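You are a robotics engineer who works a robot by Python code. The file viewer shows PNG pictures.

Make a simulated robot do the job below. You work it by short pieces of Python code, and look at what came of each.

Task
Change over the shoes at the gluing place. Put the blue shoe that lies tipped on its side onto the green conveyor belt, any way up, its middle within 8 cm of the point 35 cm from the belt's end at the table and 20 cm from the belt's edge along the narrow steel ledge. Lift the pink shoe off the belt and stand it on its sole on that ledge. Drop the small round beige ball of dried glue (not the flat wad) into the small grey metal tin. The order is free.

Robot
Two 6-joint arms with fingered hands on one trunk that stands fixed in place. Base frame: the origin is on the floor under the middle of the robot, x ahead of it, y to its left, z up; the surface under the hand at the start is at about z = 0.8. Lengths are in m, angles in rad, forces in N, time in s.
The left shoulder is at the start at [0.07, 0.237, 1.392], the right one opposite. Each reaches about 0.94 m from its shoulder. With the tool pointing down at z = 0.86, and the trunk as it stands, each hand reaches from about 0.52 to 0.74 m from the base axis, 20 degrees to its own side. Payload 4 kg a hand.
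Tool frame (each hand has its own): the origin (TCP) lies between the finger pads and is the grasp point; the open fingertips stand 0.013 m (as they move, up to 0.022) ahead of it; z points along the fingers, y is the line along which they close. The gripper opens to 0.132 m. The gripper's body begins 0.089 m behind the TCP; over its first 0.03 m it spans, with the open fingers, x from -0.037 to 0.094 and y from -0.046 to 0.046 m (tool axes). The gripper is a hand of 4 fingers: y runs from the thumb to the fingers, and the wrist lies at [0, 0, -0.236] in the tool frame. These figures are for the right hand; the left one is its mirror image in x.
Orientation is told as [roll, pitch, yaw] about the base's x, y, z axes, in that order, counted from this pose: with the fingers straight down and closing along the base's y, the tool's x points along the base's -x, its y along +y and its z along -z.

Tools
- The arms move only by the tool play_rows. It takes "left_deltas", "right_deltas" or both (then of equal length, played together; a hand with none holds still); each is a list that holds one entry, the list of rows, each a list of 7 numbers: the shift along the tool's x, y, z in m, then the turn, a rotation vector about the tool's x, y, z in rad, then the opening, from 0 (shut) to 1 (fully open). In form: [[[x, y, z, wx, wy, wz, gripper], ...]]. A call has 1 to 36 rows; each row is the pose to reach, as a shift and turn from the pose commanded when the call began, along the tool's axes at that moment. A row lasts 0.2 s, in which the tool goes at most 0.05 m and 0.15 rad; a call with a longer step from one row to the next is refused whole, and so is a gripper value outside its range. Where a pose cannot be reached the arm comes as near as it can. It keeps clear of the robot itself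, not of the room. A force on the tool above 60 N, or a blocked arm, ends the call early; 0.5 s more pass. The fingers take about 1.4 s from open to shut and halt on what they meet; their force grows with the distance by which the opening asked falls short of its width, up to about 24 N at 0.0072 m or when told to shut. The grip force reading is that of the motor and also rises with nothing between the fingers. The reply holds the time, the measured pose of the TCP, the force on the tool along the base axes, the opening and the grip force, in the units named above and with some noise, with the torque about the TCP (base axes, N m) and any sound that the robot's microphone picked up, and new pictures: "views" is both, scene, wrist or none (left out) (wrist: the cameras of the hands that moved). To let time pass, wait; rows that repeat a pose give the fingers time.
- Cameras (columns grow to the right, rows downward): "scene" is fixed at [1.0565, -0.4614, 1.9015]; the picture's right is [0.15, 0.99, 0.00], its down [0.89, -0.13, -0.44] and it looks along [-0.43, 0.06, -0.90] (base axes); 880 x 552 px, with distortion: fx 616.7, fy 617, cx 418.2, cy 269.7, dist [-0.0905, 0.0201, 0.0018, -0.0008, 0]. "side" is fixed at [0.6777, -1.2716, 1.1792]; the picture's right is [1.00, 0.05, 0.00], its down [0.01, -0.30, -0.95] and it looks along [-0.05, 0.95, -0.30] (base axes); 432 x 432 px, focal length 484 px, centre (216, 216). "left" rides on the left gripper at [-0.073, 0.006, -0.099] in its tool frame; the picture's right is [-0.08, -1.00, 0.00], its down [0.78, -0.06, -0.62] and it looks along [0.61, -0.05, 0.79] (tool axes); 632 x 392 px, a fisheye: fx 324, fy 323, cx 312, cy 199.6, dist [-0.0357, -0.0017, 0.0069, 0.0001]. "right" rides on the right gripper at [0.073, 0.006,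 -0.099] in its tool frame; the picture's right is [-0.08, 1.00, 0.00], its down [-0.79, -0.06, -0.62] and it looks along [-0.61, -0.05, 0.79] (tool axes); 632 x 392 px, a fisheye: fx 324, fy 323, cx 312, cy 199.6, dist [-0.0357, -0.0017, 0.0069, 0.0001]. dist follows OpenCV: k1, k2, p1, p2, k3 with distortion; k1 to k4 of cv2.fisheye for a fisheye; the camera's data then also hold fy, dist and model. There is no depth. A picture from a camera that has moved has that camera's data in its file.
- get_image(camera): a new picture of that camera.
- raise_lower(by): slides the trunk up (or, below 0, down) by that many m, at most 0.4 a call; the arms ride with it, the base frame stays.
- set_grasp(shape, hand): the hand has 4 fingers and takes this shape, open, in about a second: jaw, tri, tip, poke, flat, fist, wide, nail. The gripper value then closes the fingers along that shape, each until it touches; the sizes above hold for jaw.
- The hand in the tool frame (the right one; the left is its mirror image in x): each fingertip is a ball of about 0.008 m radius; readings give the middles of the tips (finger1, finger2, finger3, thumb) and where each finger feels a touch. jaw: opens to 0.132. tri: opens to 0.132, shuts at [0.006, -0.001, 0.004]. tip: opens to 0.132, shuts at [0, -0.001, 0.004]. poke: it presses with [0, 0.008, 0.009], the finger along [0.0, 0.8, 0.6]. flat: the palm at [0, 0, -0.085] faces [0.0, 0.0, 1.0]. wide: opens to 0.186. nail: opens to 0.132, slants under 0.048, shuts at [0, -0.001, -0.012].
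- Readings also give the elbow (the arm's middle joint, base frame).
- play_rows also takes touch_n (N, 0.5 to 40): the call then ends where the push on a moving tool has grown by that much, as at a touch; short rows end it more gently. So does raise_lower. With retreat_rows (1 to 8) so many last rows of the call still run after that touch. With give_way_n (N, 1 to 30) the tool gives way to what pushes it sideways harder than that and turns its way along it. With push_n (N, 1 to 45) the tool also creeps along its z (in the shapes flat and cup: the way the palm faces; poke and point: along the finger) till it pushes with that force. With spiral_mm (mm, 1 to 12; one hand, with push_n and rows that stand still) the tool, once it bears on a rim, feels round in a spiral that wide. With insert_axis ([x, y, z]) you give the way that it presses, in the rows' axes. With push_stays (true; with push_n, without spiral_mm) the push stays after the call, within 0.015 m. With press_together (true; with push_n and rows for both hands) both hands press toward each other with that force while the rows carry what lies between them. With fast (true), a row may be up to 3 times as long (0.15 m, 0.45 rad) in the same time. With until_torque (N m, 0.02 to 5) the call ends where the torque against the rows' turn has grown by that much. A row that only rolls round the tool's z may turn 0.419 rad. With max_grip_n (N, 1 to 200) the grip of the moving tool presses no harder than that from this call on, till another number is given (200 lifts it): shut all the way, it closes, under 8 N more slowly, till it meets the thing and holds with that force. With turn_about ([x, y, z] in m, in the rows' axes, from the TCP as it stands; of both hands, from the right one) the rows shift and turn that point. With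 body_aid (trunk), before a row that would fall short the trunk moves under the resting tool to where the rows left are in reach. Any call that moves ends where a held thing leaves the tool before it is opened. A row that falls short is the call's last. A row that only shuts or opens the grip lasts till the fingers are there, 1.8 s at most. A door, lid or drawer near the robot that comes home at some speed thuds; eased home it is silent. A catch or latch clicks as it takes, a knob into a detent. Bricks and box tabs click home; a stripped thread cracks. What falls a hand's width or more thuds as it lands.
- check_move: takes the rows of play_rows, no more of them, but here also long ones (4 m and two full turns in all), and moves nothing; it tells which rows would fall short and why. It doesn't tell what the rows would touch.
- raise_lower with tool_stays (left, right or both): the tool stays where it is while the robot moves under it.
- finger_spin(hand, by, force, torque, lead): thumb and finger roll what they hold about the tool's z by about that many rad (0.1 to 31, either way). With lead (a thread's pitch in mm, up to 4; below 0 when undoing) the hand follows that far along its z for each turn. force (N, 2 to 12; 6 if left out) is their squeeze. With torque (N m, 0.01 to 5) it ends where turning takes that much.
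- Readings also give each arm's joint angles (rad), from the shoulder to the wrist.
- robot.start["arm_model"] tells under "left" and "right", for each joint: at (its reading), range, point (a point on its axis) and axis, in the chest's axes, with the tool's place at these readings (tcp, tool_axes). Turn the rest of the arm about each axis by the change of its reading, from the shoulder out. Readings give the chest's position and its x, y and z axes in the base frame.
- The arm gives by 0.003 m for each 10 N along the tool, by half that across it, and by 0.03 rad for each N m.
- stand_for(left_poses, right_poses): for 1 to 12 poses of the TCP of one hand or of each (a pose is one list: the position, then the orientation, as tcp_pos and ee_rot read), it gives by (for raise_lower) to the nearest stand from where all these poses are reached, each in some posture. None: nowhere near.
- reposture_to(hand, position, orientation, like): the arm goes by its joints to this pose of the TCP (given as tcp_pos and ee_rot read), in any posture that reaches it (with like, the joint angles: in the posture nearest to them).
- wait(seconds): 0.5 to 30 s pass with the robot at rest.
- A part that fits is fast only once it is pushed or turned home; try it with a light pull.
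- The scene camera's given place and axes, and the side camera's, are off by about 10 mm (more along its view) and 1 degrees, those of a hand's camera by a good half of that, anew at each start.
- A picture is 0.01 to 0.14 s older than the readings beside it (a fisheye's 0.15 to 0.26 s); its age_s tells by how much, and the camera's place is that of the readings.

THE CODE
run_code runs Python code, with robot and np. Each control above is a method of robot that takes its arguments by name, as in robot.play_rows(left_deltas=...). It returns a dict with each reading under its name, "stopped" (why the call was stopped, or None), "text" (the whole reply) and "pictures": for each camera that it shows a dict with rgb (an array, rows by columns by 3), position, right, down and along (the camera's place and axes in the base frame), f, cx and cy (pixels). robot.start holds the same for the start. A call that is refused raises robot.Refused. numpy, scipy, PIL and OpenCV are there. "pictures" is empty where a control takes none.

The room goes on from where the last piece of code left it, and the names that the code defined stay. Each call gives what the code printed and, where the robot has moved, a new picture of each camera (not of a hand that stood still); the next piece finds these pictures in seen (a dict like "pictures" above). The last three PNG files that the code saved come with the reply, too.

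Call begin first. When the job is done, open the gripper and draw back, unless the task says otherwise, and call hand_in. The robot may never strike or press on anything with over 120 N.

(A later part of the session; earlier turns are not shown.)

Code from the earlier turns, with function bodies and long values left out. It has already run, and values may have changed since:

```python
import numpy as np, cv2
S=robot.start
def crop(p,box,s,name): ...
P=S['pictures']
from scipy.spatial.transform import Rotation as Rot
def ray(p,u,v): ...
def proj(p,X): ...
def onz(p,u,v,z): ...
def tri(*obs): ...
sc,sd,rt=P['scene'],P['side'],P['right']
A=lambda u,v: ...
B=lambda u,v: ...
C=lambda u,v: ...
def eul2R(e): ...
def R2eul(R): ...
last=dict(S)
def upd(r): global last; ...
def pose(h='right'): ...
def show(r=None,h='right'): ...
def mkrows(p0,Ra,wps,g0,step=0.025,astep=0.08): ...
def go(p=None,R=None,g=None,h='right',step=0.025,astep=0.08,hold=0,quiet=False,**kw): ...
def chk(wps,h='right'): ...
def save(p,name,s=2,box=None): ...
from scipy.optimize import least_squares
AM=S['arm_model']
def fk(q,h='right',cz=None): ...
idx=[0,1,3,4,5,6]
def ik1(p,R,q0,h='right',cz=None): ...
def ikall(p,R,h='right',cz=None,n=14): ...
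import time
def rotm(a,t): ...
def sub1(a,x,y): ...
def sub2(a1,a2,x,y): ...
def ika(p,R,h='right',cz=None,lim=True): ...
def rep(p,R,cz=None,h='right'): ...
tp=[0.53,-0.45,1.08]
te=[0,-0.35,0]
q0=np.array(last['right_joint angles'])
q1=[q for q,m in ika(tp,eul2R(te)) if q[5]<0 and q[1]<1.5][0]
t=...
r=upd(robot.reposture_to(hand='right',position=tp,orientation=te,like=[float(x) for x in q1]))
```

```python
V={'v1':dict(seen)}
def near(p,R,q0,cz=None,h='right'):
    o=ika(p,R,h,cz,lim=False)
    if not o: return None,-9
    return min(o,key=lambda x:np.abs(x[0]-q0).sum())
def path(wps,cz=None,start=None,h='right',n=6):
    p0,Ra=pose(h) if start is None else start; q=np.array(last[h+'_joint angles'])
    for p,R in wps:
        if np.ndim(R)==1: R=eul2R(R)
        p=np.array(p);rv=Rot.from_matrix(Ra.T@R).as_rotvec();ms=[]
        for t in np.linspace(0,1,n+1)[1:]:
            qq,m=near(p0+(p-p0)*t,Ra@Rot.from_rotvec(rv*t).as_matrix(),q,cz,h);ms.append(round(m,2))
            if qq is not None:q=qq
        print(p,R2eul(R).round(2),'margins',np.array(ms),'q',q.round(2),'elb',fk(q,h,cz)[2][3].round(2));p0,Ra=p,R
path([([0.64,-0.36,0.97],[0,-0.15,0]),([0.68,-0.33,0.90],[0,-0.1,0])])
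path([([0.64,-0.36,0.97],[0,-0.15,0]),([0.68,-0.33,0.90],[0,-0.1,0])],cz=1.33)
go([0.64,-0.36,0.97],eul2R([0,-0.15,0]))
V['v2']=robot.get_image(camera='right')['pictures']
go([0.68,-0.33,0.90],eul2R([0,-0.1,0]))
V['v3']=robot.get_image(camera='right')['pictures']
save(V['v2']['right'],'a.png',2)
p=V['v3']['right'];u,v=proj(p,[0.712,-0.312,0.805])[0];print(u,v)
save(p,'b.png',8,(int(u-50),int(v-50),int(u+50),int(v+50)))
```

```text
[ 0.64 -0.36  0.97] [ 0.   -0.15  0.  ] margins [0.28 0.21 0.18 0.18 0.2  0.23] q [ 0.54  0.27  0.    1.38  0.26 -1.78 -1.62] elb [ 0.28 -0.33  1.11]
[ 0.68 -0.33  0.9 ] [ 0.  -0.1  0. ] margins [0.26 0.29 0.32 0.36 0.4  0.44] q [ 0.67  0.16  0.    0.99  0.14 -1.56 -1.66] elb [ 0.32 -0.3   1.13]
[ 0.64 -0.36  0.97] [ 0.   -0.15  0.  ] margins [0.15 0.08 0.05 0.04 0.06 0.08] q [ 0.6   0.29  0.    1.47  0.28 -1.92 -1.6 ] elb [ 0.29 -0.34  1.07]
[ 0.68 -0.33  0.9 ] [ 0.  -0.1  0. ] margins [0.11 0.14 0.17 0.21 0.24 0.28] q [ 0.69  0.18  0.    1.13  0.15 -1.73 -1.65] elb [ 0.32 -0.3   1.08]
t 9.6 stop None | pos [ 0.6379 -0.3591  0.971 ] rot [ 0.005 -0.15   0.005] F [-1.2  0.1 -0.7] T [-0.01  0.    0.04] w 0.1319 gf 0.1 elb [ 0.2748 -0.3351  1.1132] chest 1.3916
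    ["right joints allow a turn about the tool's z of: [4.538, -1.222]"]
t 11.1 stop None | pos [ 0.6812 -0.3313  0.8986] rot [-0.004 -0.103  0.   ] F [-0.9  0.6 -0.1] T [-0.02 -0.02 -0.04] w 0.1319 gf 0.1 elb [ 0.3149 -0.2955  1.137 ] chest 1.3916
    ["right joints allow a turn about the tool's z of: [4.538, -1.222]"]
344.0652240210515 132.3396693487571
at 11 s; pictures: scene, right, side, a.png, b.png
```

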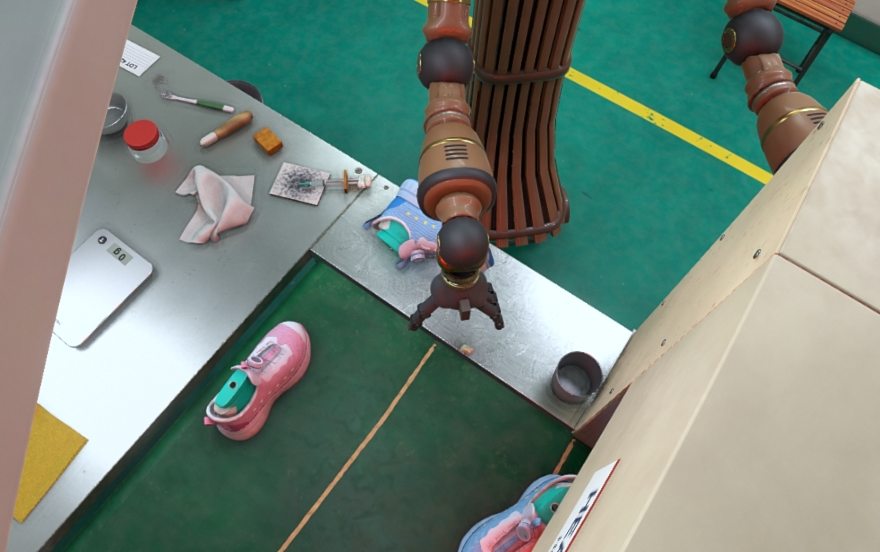

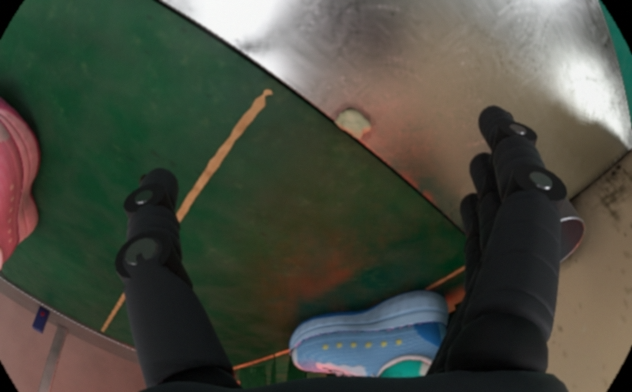

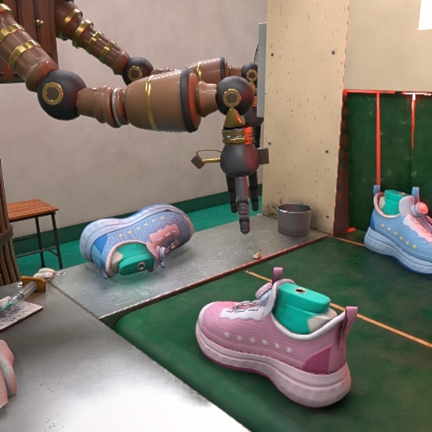

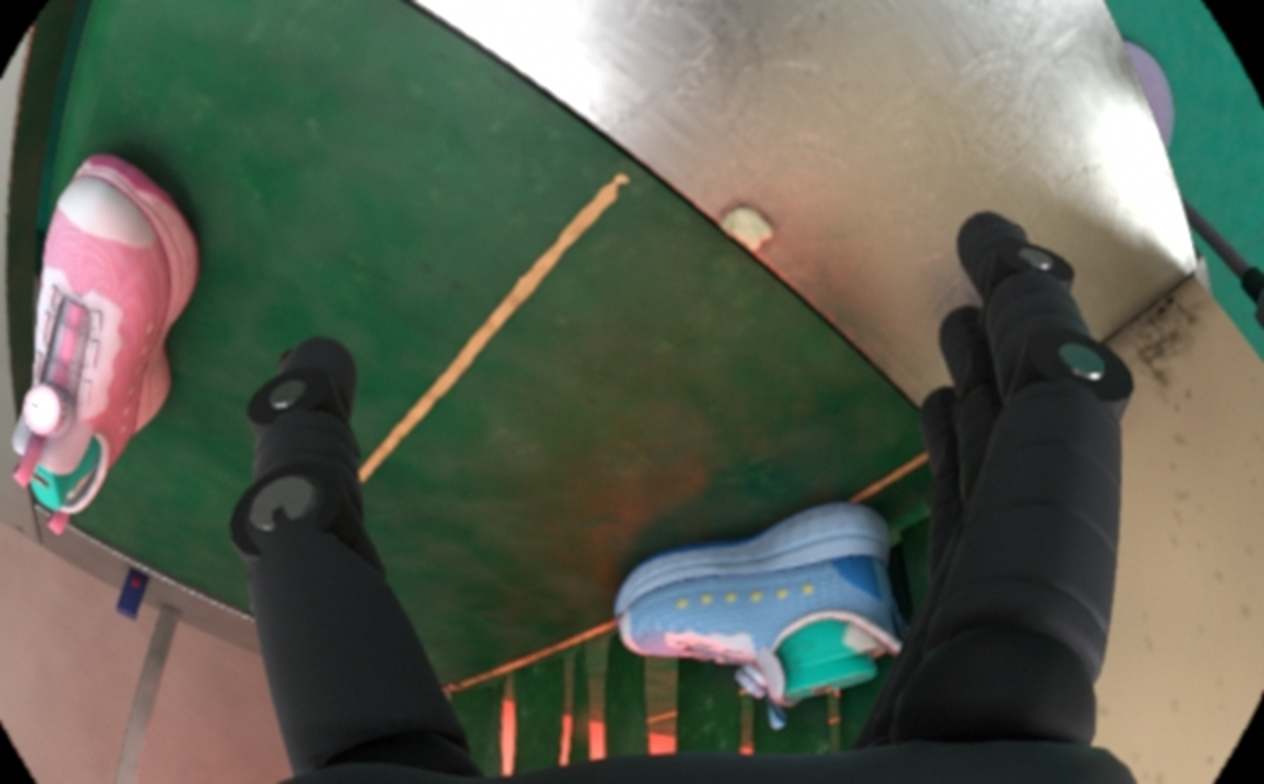

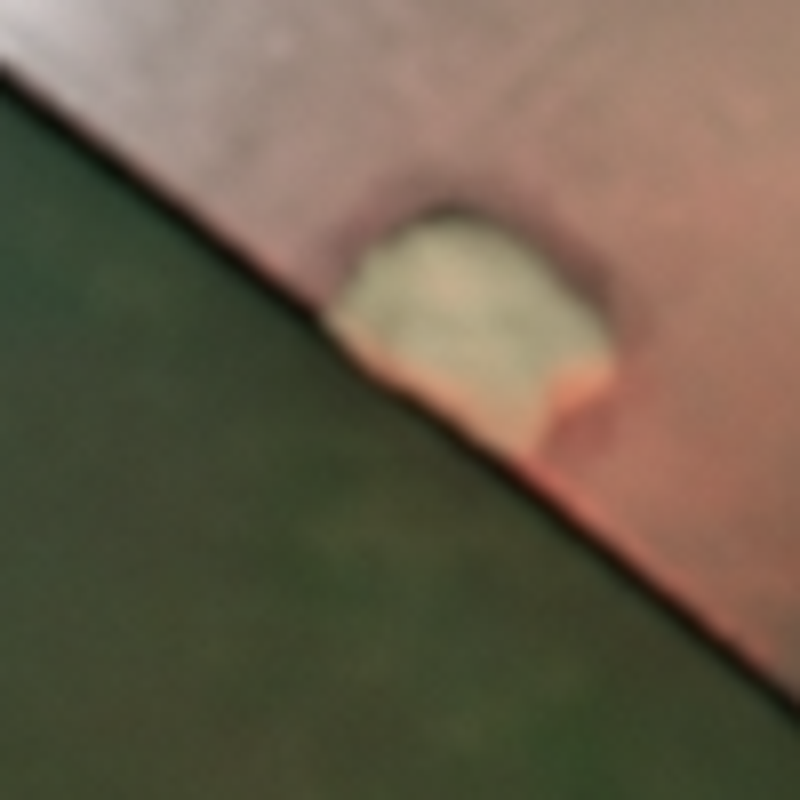

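```python
V['v3b']=dict(seen)
def avg(cam,n=4):
    ps=[robot.get_image(camera=cam)['pictures'][cam] for i in range(n)]
    p=dict(ps[-1]);p['rgb']=np.mean([q['rgb'] for q in ps],0).round().astype(np.uint8);return p
sd2=avg('side',6)
save(sd2,'a.png',20,(235,238,280,272))
save(P['left'],'b.png',5,(500,60,632,392))
save(sc,'c.png',20,(445,330,490,370))
print(tri((V['v2']['right'],374,113),(V['v3']['right'],353.5,123),(P['right'],408,201),(V['v1']['right'],421,90)))
```

```text
(array([ 0.7046, -0.3062,  0.8065]), [0.0007, 0.0006, 0.0019, 0.0009])
at 11 s; pictures: a.png, b.png, c.png
```

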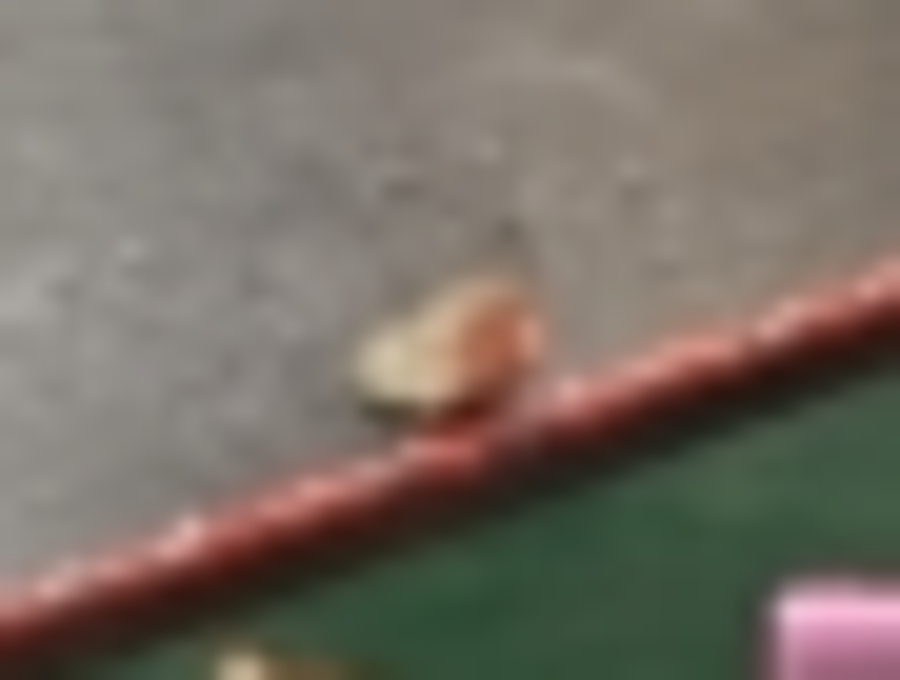

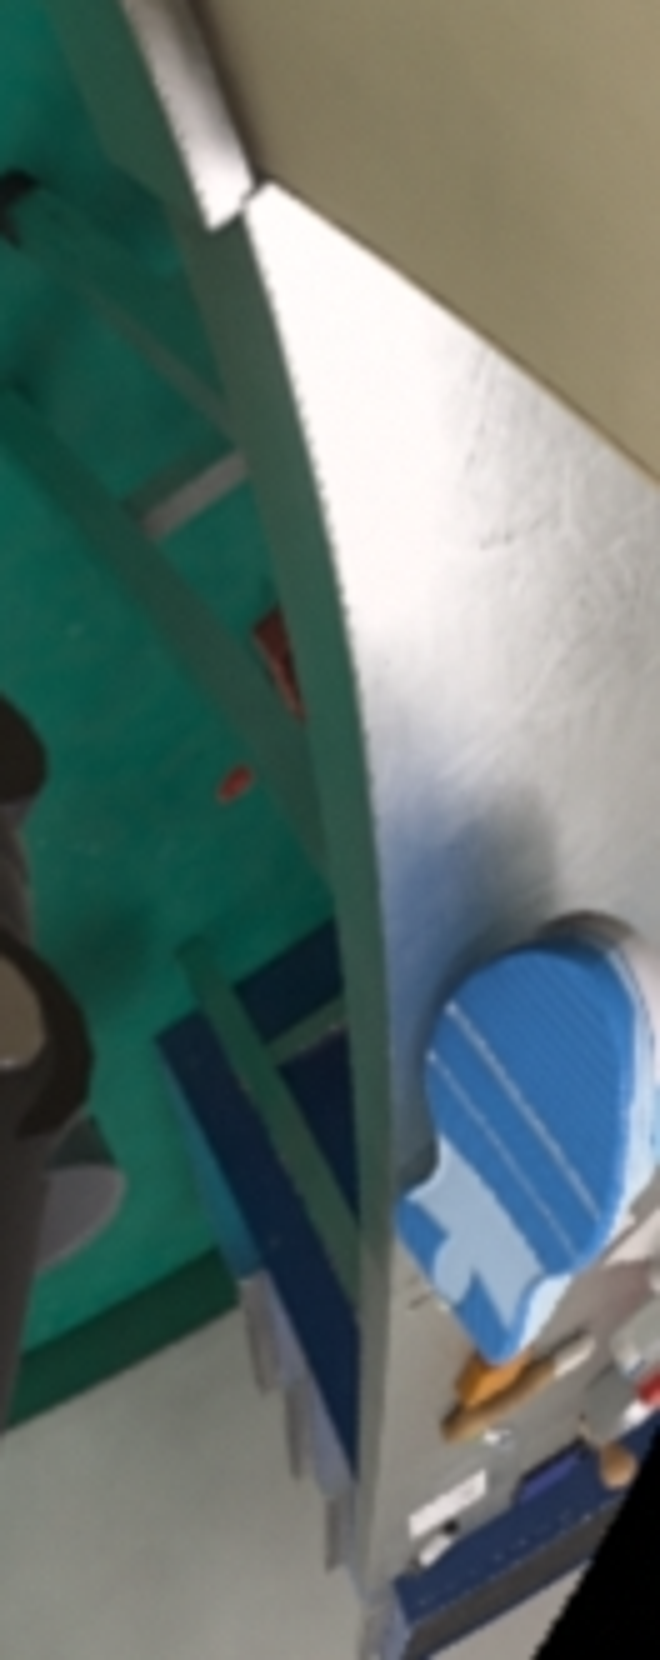

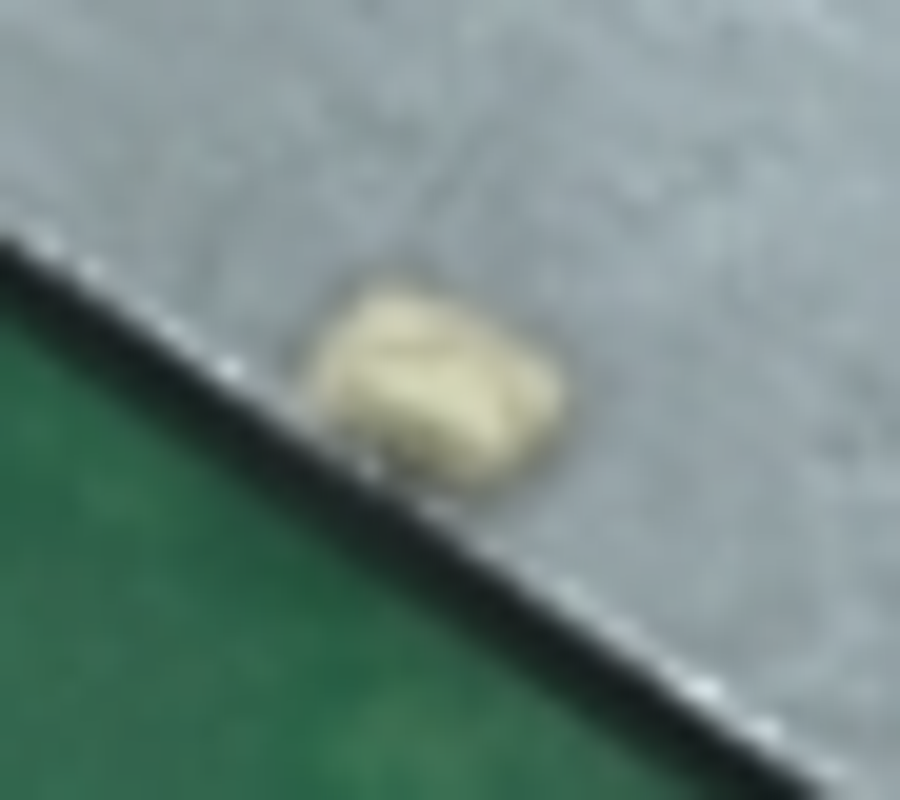

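```python
W=[([0.60,-0.42,1.0],[0,-0.2,0]),([0.45,-0.58,1.03],[0,-0.1,-1.0]),([0.30,-0.66,1.03],[0,-0.1,-1.9])]
path(W)
go(W[0][0],eul2R(W[0][1]))
go(W[1][0],eul2R(W[1][1]));V['t1']=avg('right',2)
go(W[2][0],eul2R(W[2][1]));V['t2']=avg('right',2)
save(V['t1'],'a.png',2);save(V['t2'],'b.png',2)
```

```text
[ 0.6  -0.42  1.  ] [ 0.  -0.2  0. ] margins [0.39 0.34 0.29 0.26 0.23 0.21] q [ 0.43  0.49  0.    1.57  0.49 -1.79 -1.57] elb [ 0.23 -0.4   1.12]
[ 0.45 -0.58  1.03] [ 0.  -0.1 -1. ] margins [0.21 0.21 0.24 0.28 0.36 0.5 ] q [-0.06  1.26  0.    1.72  1.16 -1.51 -0.43] elb [ 0.1  -0.58  1.28]
[ 0.3  -0.66  1.03] [ 0.  -0.1 -1.9] margins [-1.43 -1.45 -1.47 -9.   -9.   -9.  ] q [ 2.43  1.3   0.   -1.44 -1.32 -0.88 -0.21] elb [ 0.11 -0.58  1.49]
t 12.9 stop None | pos [ 0.5997 -0.4189  0.9999] rot [ 0.001 -0.192  0.001] F [ 0.5 -0.6  0. ] T [ 0.01  0.01 -0.02] w 0.1319 gf 0.1 elb [ 0.2332 -0.4031  1.1173] chest 1.3916
    ["right joints allow a turn about the tool's z of: [4.538, -1.396]"]
t 16.1 stop None | pos [ 0.4518 -0.5816  1.0301] rot [ 0.001 -0.102 -1.   ] F [ 0.4 -0.5 -0.2] T [-0.03  0.02  0.  ] w 0.1319 gf 0.0 elb [ 0.097  -0.5783  1.2747] chest 1.392
    ["right joints allow a turn about the tool's z of: [3.316, -2.443]"]
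t 17.4 stop None | pos [ 0.434  -0.5898  1.0311] rot [ 0.003 -0.1   -1.111] F [-0.5 -0.8  0.2] T [0.03 0.05 0.01] w 0.1319 gf 0.0 elb [ 0.1059 -0.5951  1.3947] chest 1.3923
    ["right hand out of reach, approached as far as the arm can: row 2 (row 2: the arm can't take that pose from this posture; short by 0.009 m and 0.035 rad)", "right joints allow a turn about the tool's z of: [3.142, -2.618]"]
at 17 s; pictures: scene, right, side, a.png, b.png
```

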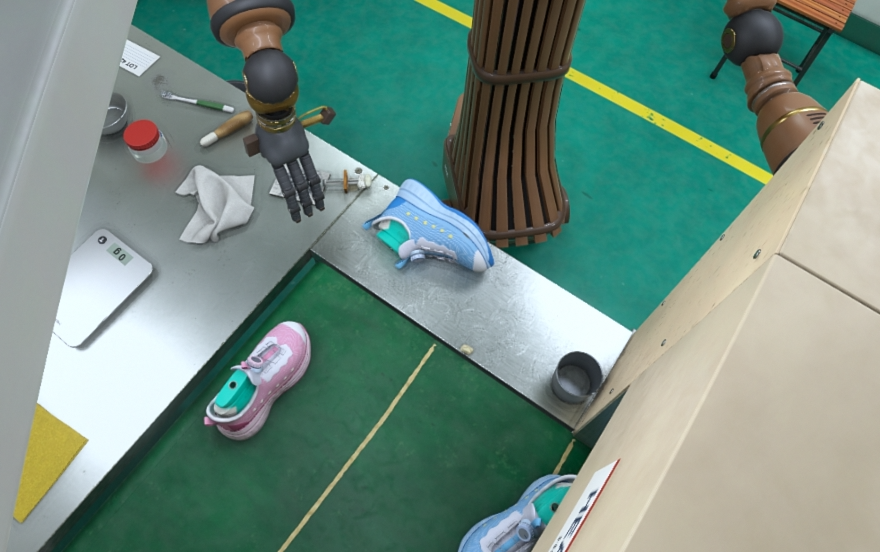

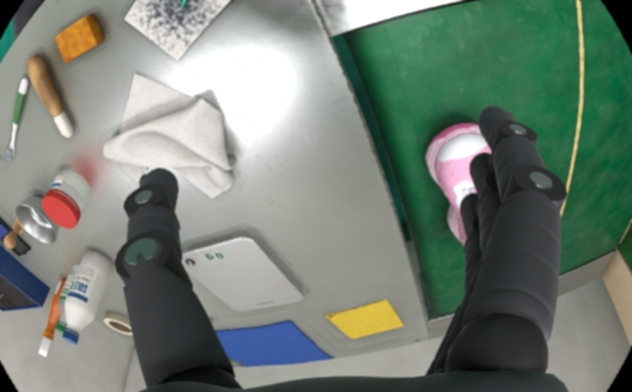

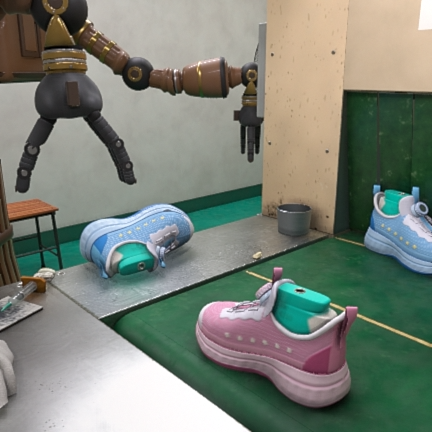

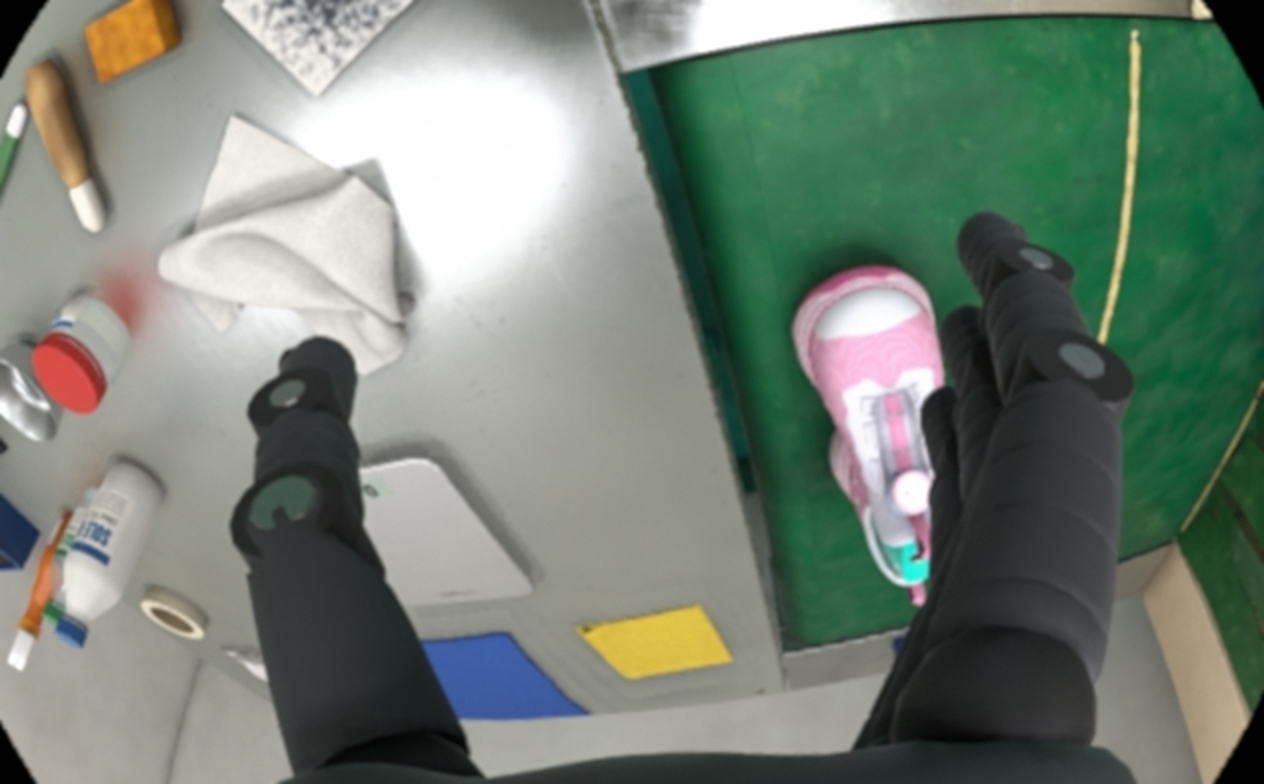

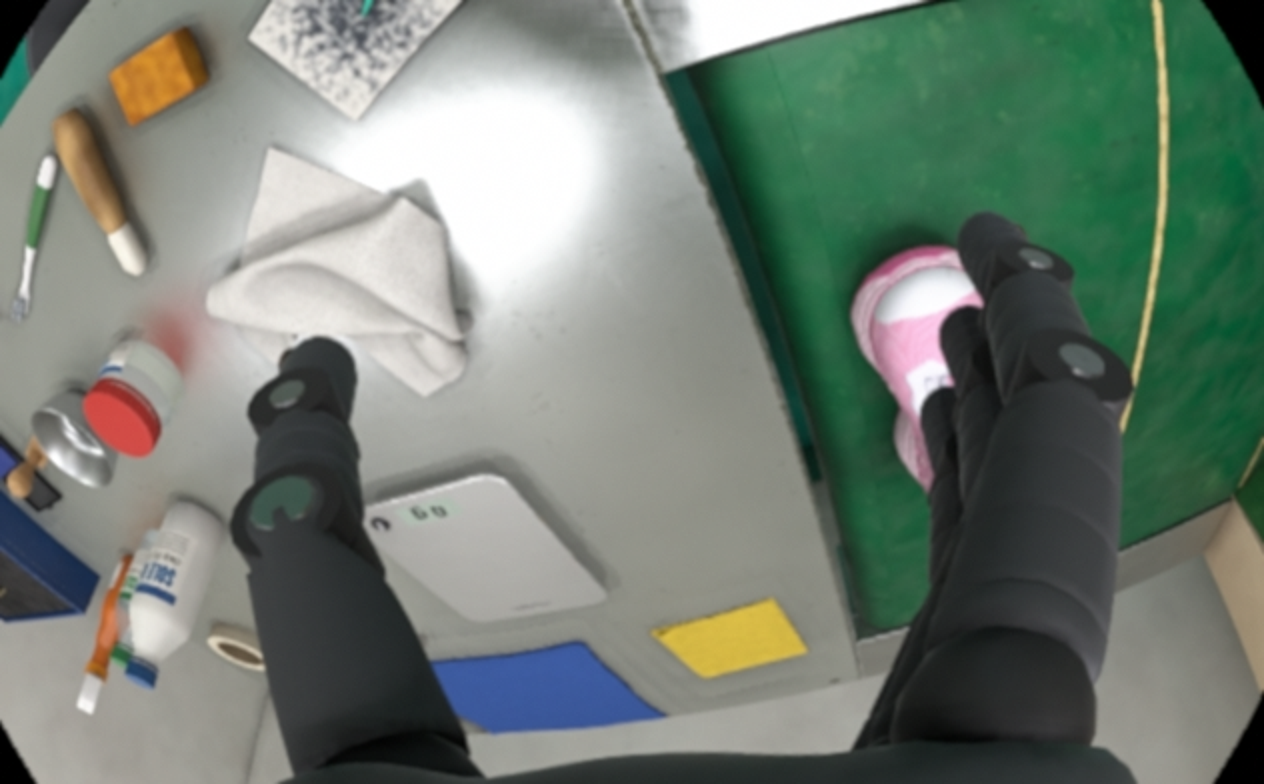

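```python
print(last['right_joint angles'])
go([0.45,-0.55,1.01],eul2R([0,-0.1,-1.2]),step=0.01);print(last['right_joint angles'])
path([([0.45,-0.52,1.0],[0,0,-2.2]),([0.42,-0.46,0.98],[0,0,-2.3])])
```

```text
[-0.382, 1.609, 0.0, 1.738, 1.436, -1.159, -0.241]
t 18.9 stop None | pos [ 0.4487 -0.5489  1.0084] rot [-0.002 -0.102 -1.191] F [-0.4 -1.3  0.9] T [ 0.   -0.01  0.01] w 0.1319 gf 0.0 elb [ 0.0985 -0.5573  1.2337] chest 1.392
    ["right joints allow a turn about the tool's z of: [3.142, -2.793]"]
[-0.023, 1.122, 0.0, 1.765, 1.026, -1.611, -0.209]
[ 0.45 -0.52  1.  ] [ 0.   0.  -2.2] margins [0.36 0.33 0.32 0.31 0.31 0.31] q [ 0.04  1.03  0.    1.74  1.04 -1.7   0.78] elb [ 0.11 -0.54  1.21]
[ 0.42 -0.46  0.98] [ 0.   0.  -2.3] margins [0.32 0.32 0.32 0.32 0.32 0.32] q [-0.08  0.98  0.    1.93  0.99 -1.69  1.03] elb [ 0.09 -0.54  1.19]
at 19 s; pictures: scene, right, side
```

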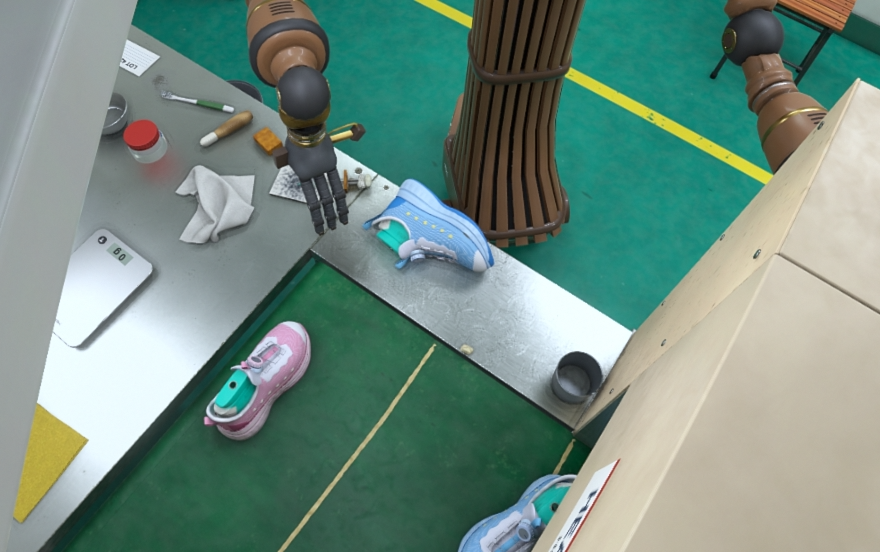

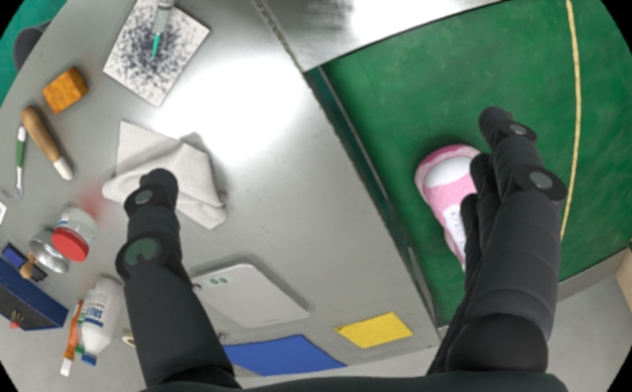

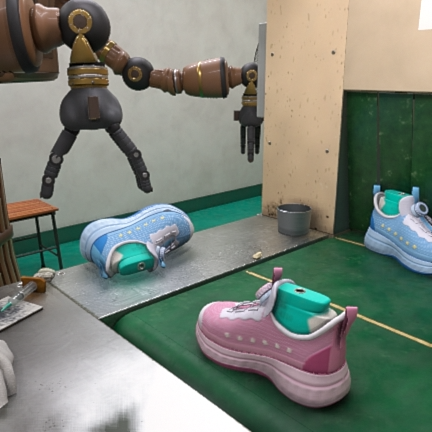

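```python
def safe(p,R,h='right',mn=0.03):
    p0,Ra=pose(h);q=np.array(last[h+'_joint angles']);p=np.array(p);rv=Rot.from_matrix(Ra.T@R).as_rotvec()
    for t in np.linspace(0,1,13)[1:]:
        qq,m=near(p0+(p-p0)*t,Ra@Rot.from_rotvec(rv*t).as_matrix(),q,None,h)
        assert m>mn and np.abs(qq-q).max()<0.5,('bad path',t,m,qq)
        q=qq
def mv(p=None,R=None,h='right',mn=0.03,**kw):
    p0,Ra=pose(h);p=p0 if p is None else p;R=Ra if R is None else R
    if np.ndim(R)==1:R=eul2R(R)
    safe(p,R,h,mn);return go(p,R,h=h,**kw)
mv([0.45,-0.52,1.0],[0,0,-2.2]);V['t3']=avg('right',2)
mv([0.38,-0.46,0.94],[0,0.1,-2.6]);V['t4']=avg('right',2)
save(V['t3'],'a.png',2);save(V['t4'],'b.png',2)
```

```text
t 22.0 stop None | pos [ 0.4507 -0.5216  1.0007] rot [ 0.004 -0.001 -2.208] F [0.8 0.4 0.2] T [-0.02  0.    0.02] w 0.1319 gf 0.0 elb [ 0.1082 -0.5436  1.2075] chest 1.392
    ["right joints allow a turn about the tool's z of: [2.094, -3.665]"]
t 23.7 stop None | pos [ 0.3794 -0.4607  0.9404] rot [-0.005  0.101 -2.599] F [0.4 0.2 0. ] T [-0.02 -0.03  0.01] w 0.1319 gf 0.1 elb [ 0.0562 -0.5798  1.2935] chest 1.392
    ["right joints allow a turn about the tool's z of: [1.571, -4.363]"]
at 24 s; pictures: scene, right, side, a.png, b.png
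```

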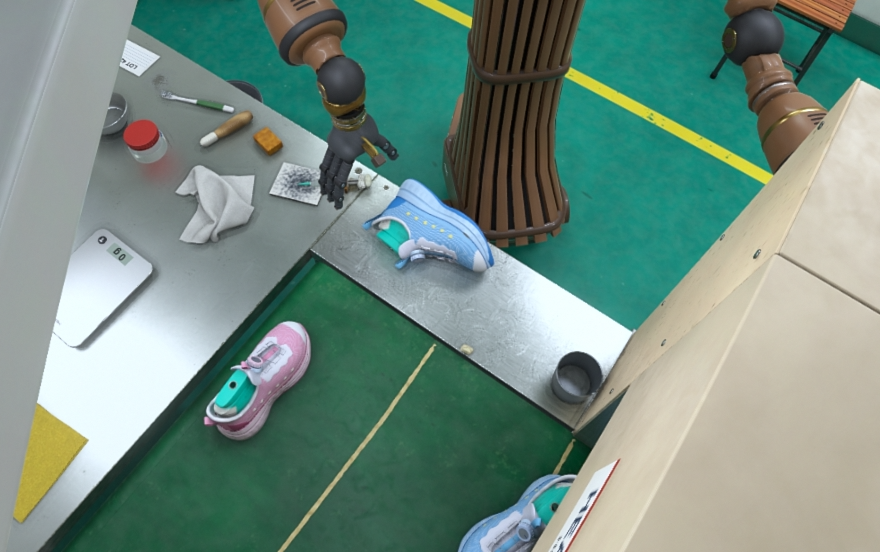

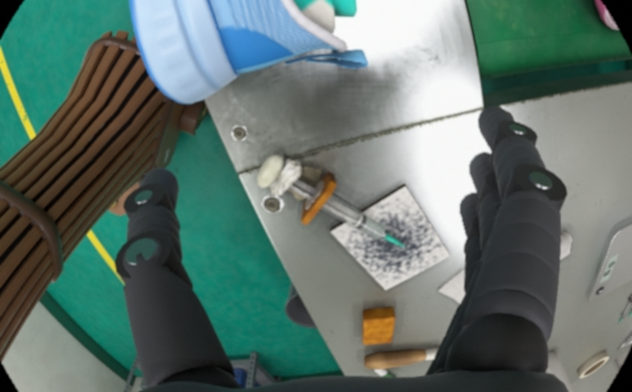

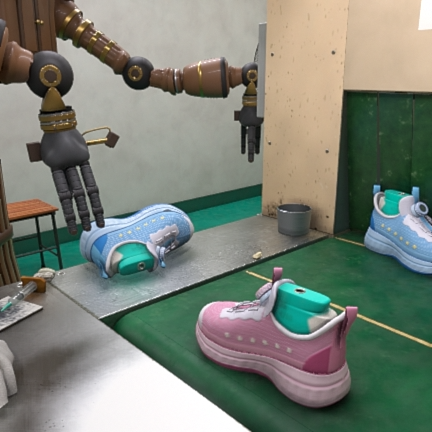

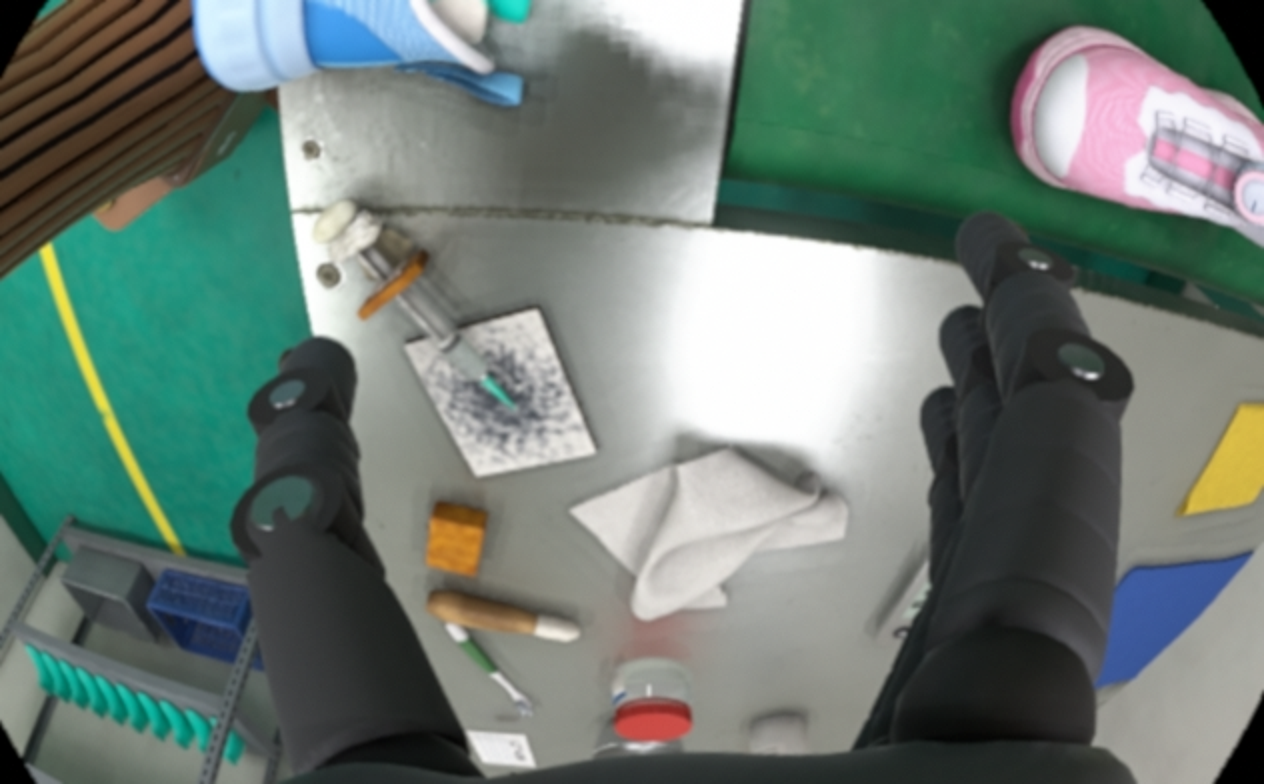

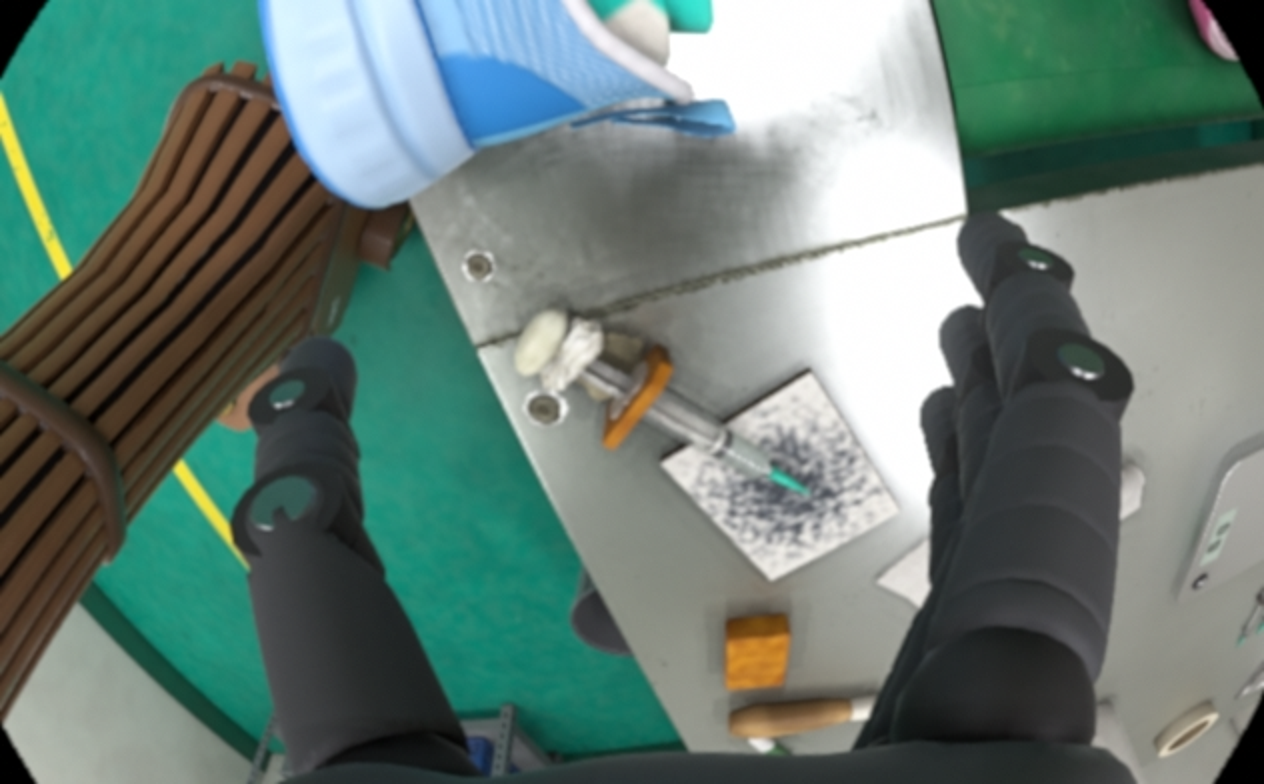

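```python
p=avg('right',6);save(p,'a.png',10,(245,140,355,235))
save(V['t3'],'b.png',10,(145,85,235,170))
```

```text
at 24 s; pictures: a.png, b.png
```

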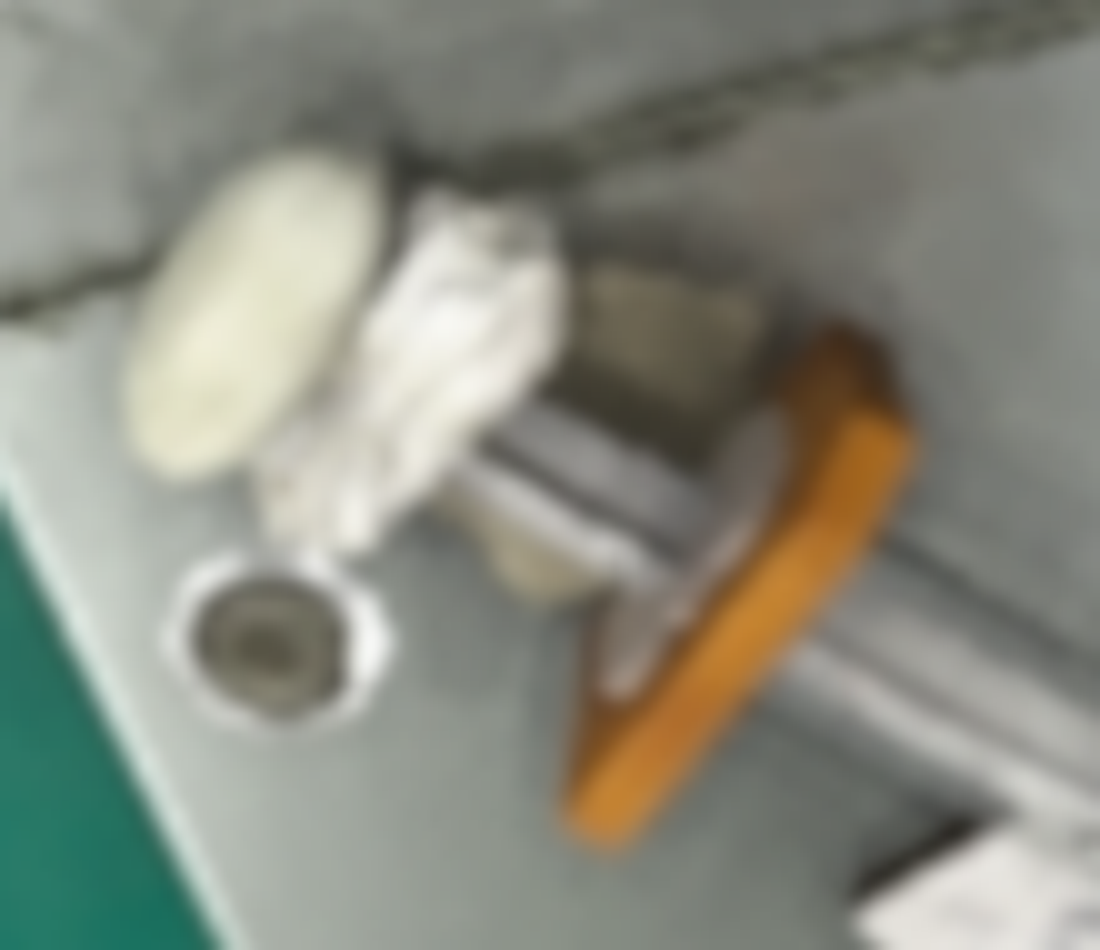

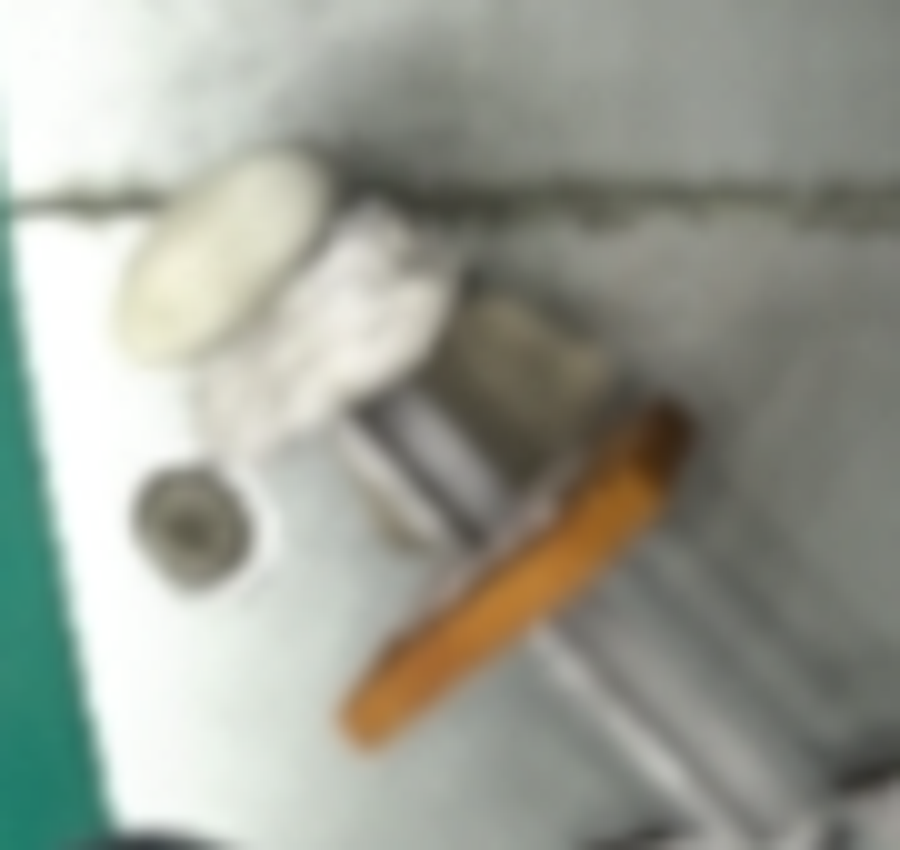

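```python
mv([0.46,-0.40,1.0],[0,0,-2.3]);V['b0']=avg('right',2)
mv([0.47,-0.30,0.99],[0,0,-2.0]);V['b1']=avg('right',2)
mv([0.43,-0.32,0.98],[0,0.1,-0.8]);V['b2']=avg('right',2)
mv([0.42,-0.41,0.98],[0,0.1,0.2]);V['b3']=avg('right',2)
save(V['b1'],'a.png',2);save(V['b2'],'b.png',2);save(V['b3'],'c.png',2)
```

```text
Traceback (most recent call last):
  File "code13", line 2, in <module>
    mv([0.46,-0.40,1.0],[0,0,-2.3]);V['b0']=avg('right',2)
    ~~^^^^^^^^^^^^^^^^^^^^^^^^^^^^^
  File "code11", line 11, in mv
    safe(p,R,h,mn);return go(p,R,h=h,**kw)
    ~~~~^^^^^^^^^^
  File "code11", line 6, in safe
    assert m>mn and np.abs(qq-q).max()<0.5,('bad path',t,m,qq)
           ^^^^^^^^^^^^^^^^^^^^^^^^^^^^^^^
AssertionError: ('bad path', np.float64(1.0), np.float64(0.008796213339406833), array([ 0.1479,  0.6557,  0.    ,  1.9313,  0.7246, -1.9983,  0.9679]))
at 24 s; pictures: none, as the robot has not moved
```

```python
path([([0.44,-0.43,0.98],[0,0,-2.3]),([0.50,-0.34,0.96],[0,-0.1,-2.0]),([0.42,-0.36,0.96],[0,-0.05,-0.8]),([0.42,-0.42,0.97],[0,0.0,0.3])])
path([([0.44,-0.43,0.98],[0,0,-2.3]),([0.50,-0.34,0.96],[0,-0.1,-2.0]),([0.42,-0.36,0.96],[0,-0.05,-0.8]),([0.42,-0.42,0.97],[0,0.0,0.3])],cz=1.45)
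print(last['trunk travel left (down, up)'])
```

```text
[ 0.44 -0.43  0.98] [ 0.   0.  -2.3] margins [0.52 0.53 0.44 0.34 0.24 0.16] q [ 0.04  0.8   0.    1.92  0.84 -1.85  0.99] elb [ 0.11 -0.49  1.14]
[ 0.5  -0.34  0.96] [ 0.  -0.1 -2. ] margins [ 0.08  0.02 -0.03 -0.06 -0.07 -0.08] q [ 0.27  0.26  0.    1.78  0.18 -2.09  0.44] elb [ 0.19 -0.33  1.07]
[ 0.42 -0.36  0.96] [ 0.   -0.05 -0.8 ] margins [-0.07 -0.06 -0.04 -0.02  0.01  0.06] q [-0.02  0.55  0.    2.08  0.55 -1.95 -0.51] elb [ 0.1  -0.42  1.09]
[ 0.42 -0.42  0.97] [0.  0.  0.3] margins [0.08 0.11 0.14 0.16 0.18 0.2 ] q [-0.04  0.82  0.    1.98  0.85 -1.81 -1.57] elb [ 0.09 -0.5   1.15]
[ 0.44 -0.43  0.98] [ 0.   0.  -2.3] margins [0.62 0.53 0.45 0.38 0.31 0.24] q [-0.    0.69  0.    1.83  0.71 -1.76  0.89] elb [ 0.1  -0.47  1.17]
[ 0.5  -0.34  0.96] [ 0.  -0.1 -2. ] margins [0.19 0.14 0.11 0.09 0.08 0.07] q [ 0.22  0.23  0.    1.68  0.14 -1.93  0.42] elb [ 0.18 -0.32  1.12]
[ 0.42 -0.36  0.96] [ 0.   -0.05 -0.8 ] margins [0.08 0.09 0.11 0.13 0.15 0.18] q [-0.07  0.46  0.    1.97  0.44 -1.82 -0.6 ] elb [ 0.08 -0.4   1.13]
[ 0.42 -0.42  0.97] [0.  0.  0.3] margins [0.2  0.22 0.24 0.25 0.26 0.27] q [-0.07  0.7   0.    1.88  0.71 -1.73 -1.67] elb [ 0.08 -0.47  1.17]
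[-0.875, 0.065]
at 24 s; pictures: none, as the robot has not moved
```

```python
show(upd(robot.raise_lower(by=0.055)))
mv([0.44,-0.43,0.98],[0,0,-2.3]);V['b0']=avg('right',2)
mv([0.50,-0.34,0.96],[0,-0.1,-2.0]);V['b1']=avg('right',2)
mv([0.42,-0.36,0.96],[0,-0.05,-0.8]);V['b2']=avg('right',2)
mv([0.42,-0.42,0.97],[0,0.0,0.3]);V['b3']=avg('right',2)
save(V['b1'],'a.png',2);save(V['b2'],'b.png',2);save(V['b3'],'c.png',2)
```

```text
t 25.0 stop None | pos [ 0.3767 -0.4603  0.9948] rot [-0.005  0.101 -2.599] F [0.5 0.5 0.1] T [ 0.04 -0.03  0.03] w 0.1319 gf 0.2 elb [ 0.0517 -0.5806  1.3439] chest 1.4481
t 26.5 stop None | pos [ 0.4421 -0.4284  0.9792] rot [-0.003 -0.005 -2.301] F [ 0.6  0.9 -0.1] T [-0.02  0.02  0.03] w 0.1319 gf 0.3 elb [ 0.1021 -0.4598  1.1705] chest 1.4479
    ["right joints allow a turn about the tool's z of: [2.094, -3.84]"]
t 27.9 stop None | pos [ 0.4995 -0.3372  0.961 ] rot [ 0.006 -0.098 -2.   ] F [1. 0. 0.] T [-0.02 -0.03  0.  ] w 0.1319 gf 0.1 elb [ 0.1725 -0.318   1.1151] chest 1.4479
    ["right joints allow a turn about the tool's z of: [2.443, -3.316]"]
t 31.6 stop None | pos [ 0.4205 -0.3643  0.9602] rot [ 0.003 -0.049 -0.791] F [-0.2  0.   0.5] T [0.01 0.01 0.02] w 0.1319 gf 0.1 elb [ 0.0802 -0.4037  1.1296] chest 1.4477
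    ["right joints allow a turn about the tool's z of: [3.491, -2.269]"]
t 34.7 stop None | pos [ 0.4188 -0.4183  0.9718] rot [-0.001  0.004  0.296] F [-0.2  0.2 -0.8] T [ 0.    0.04 -0.03] w 0.1319 gf 0.1 elb [ 0.0826 -0.4672  1.1688] chest 1.4477
    ["right joints allow a turn about the tool's z of: [4.538, -1.222]"]
at 35 s; pictures: scene, right, left, side, a.png, b.png, c.png
```

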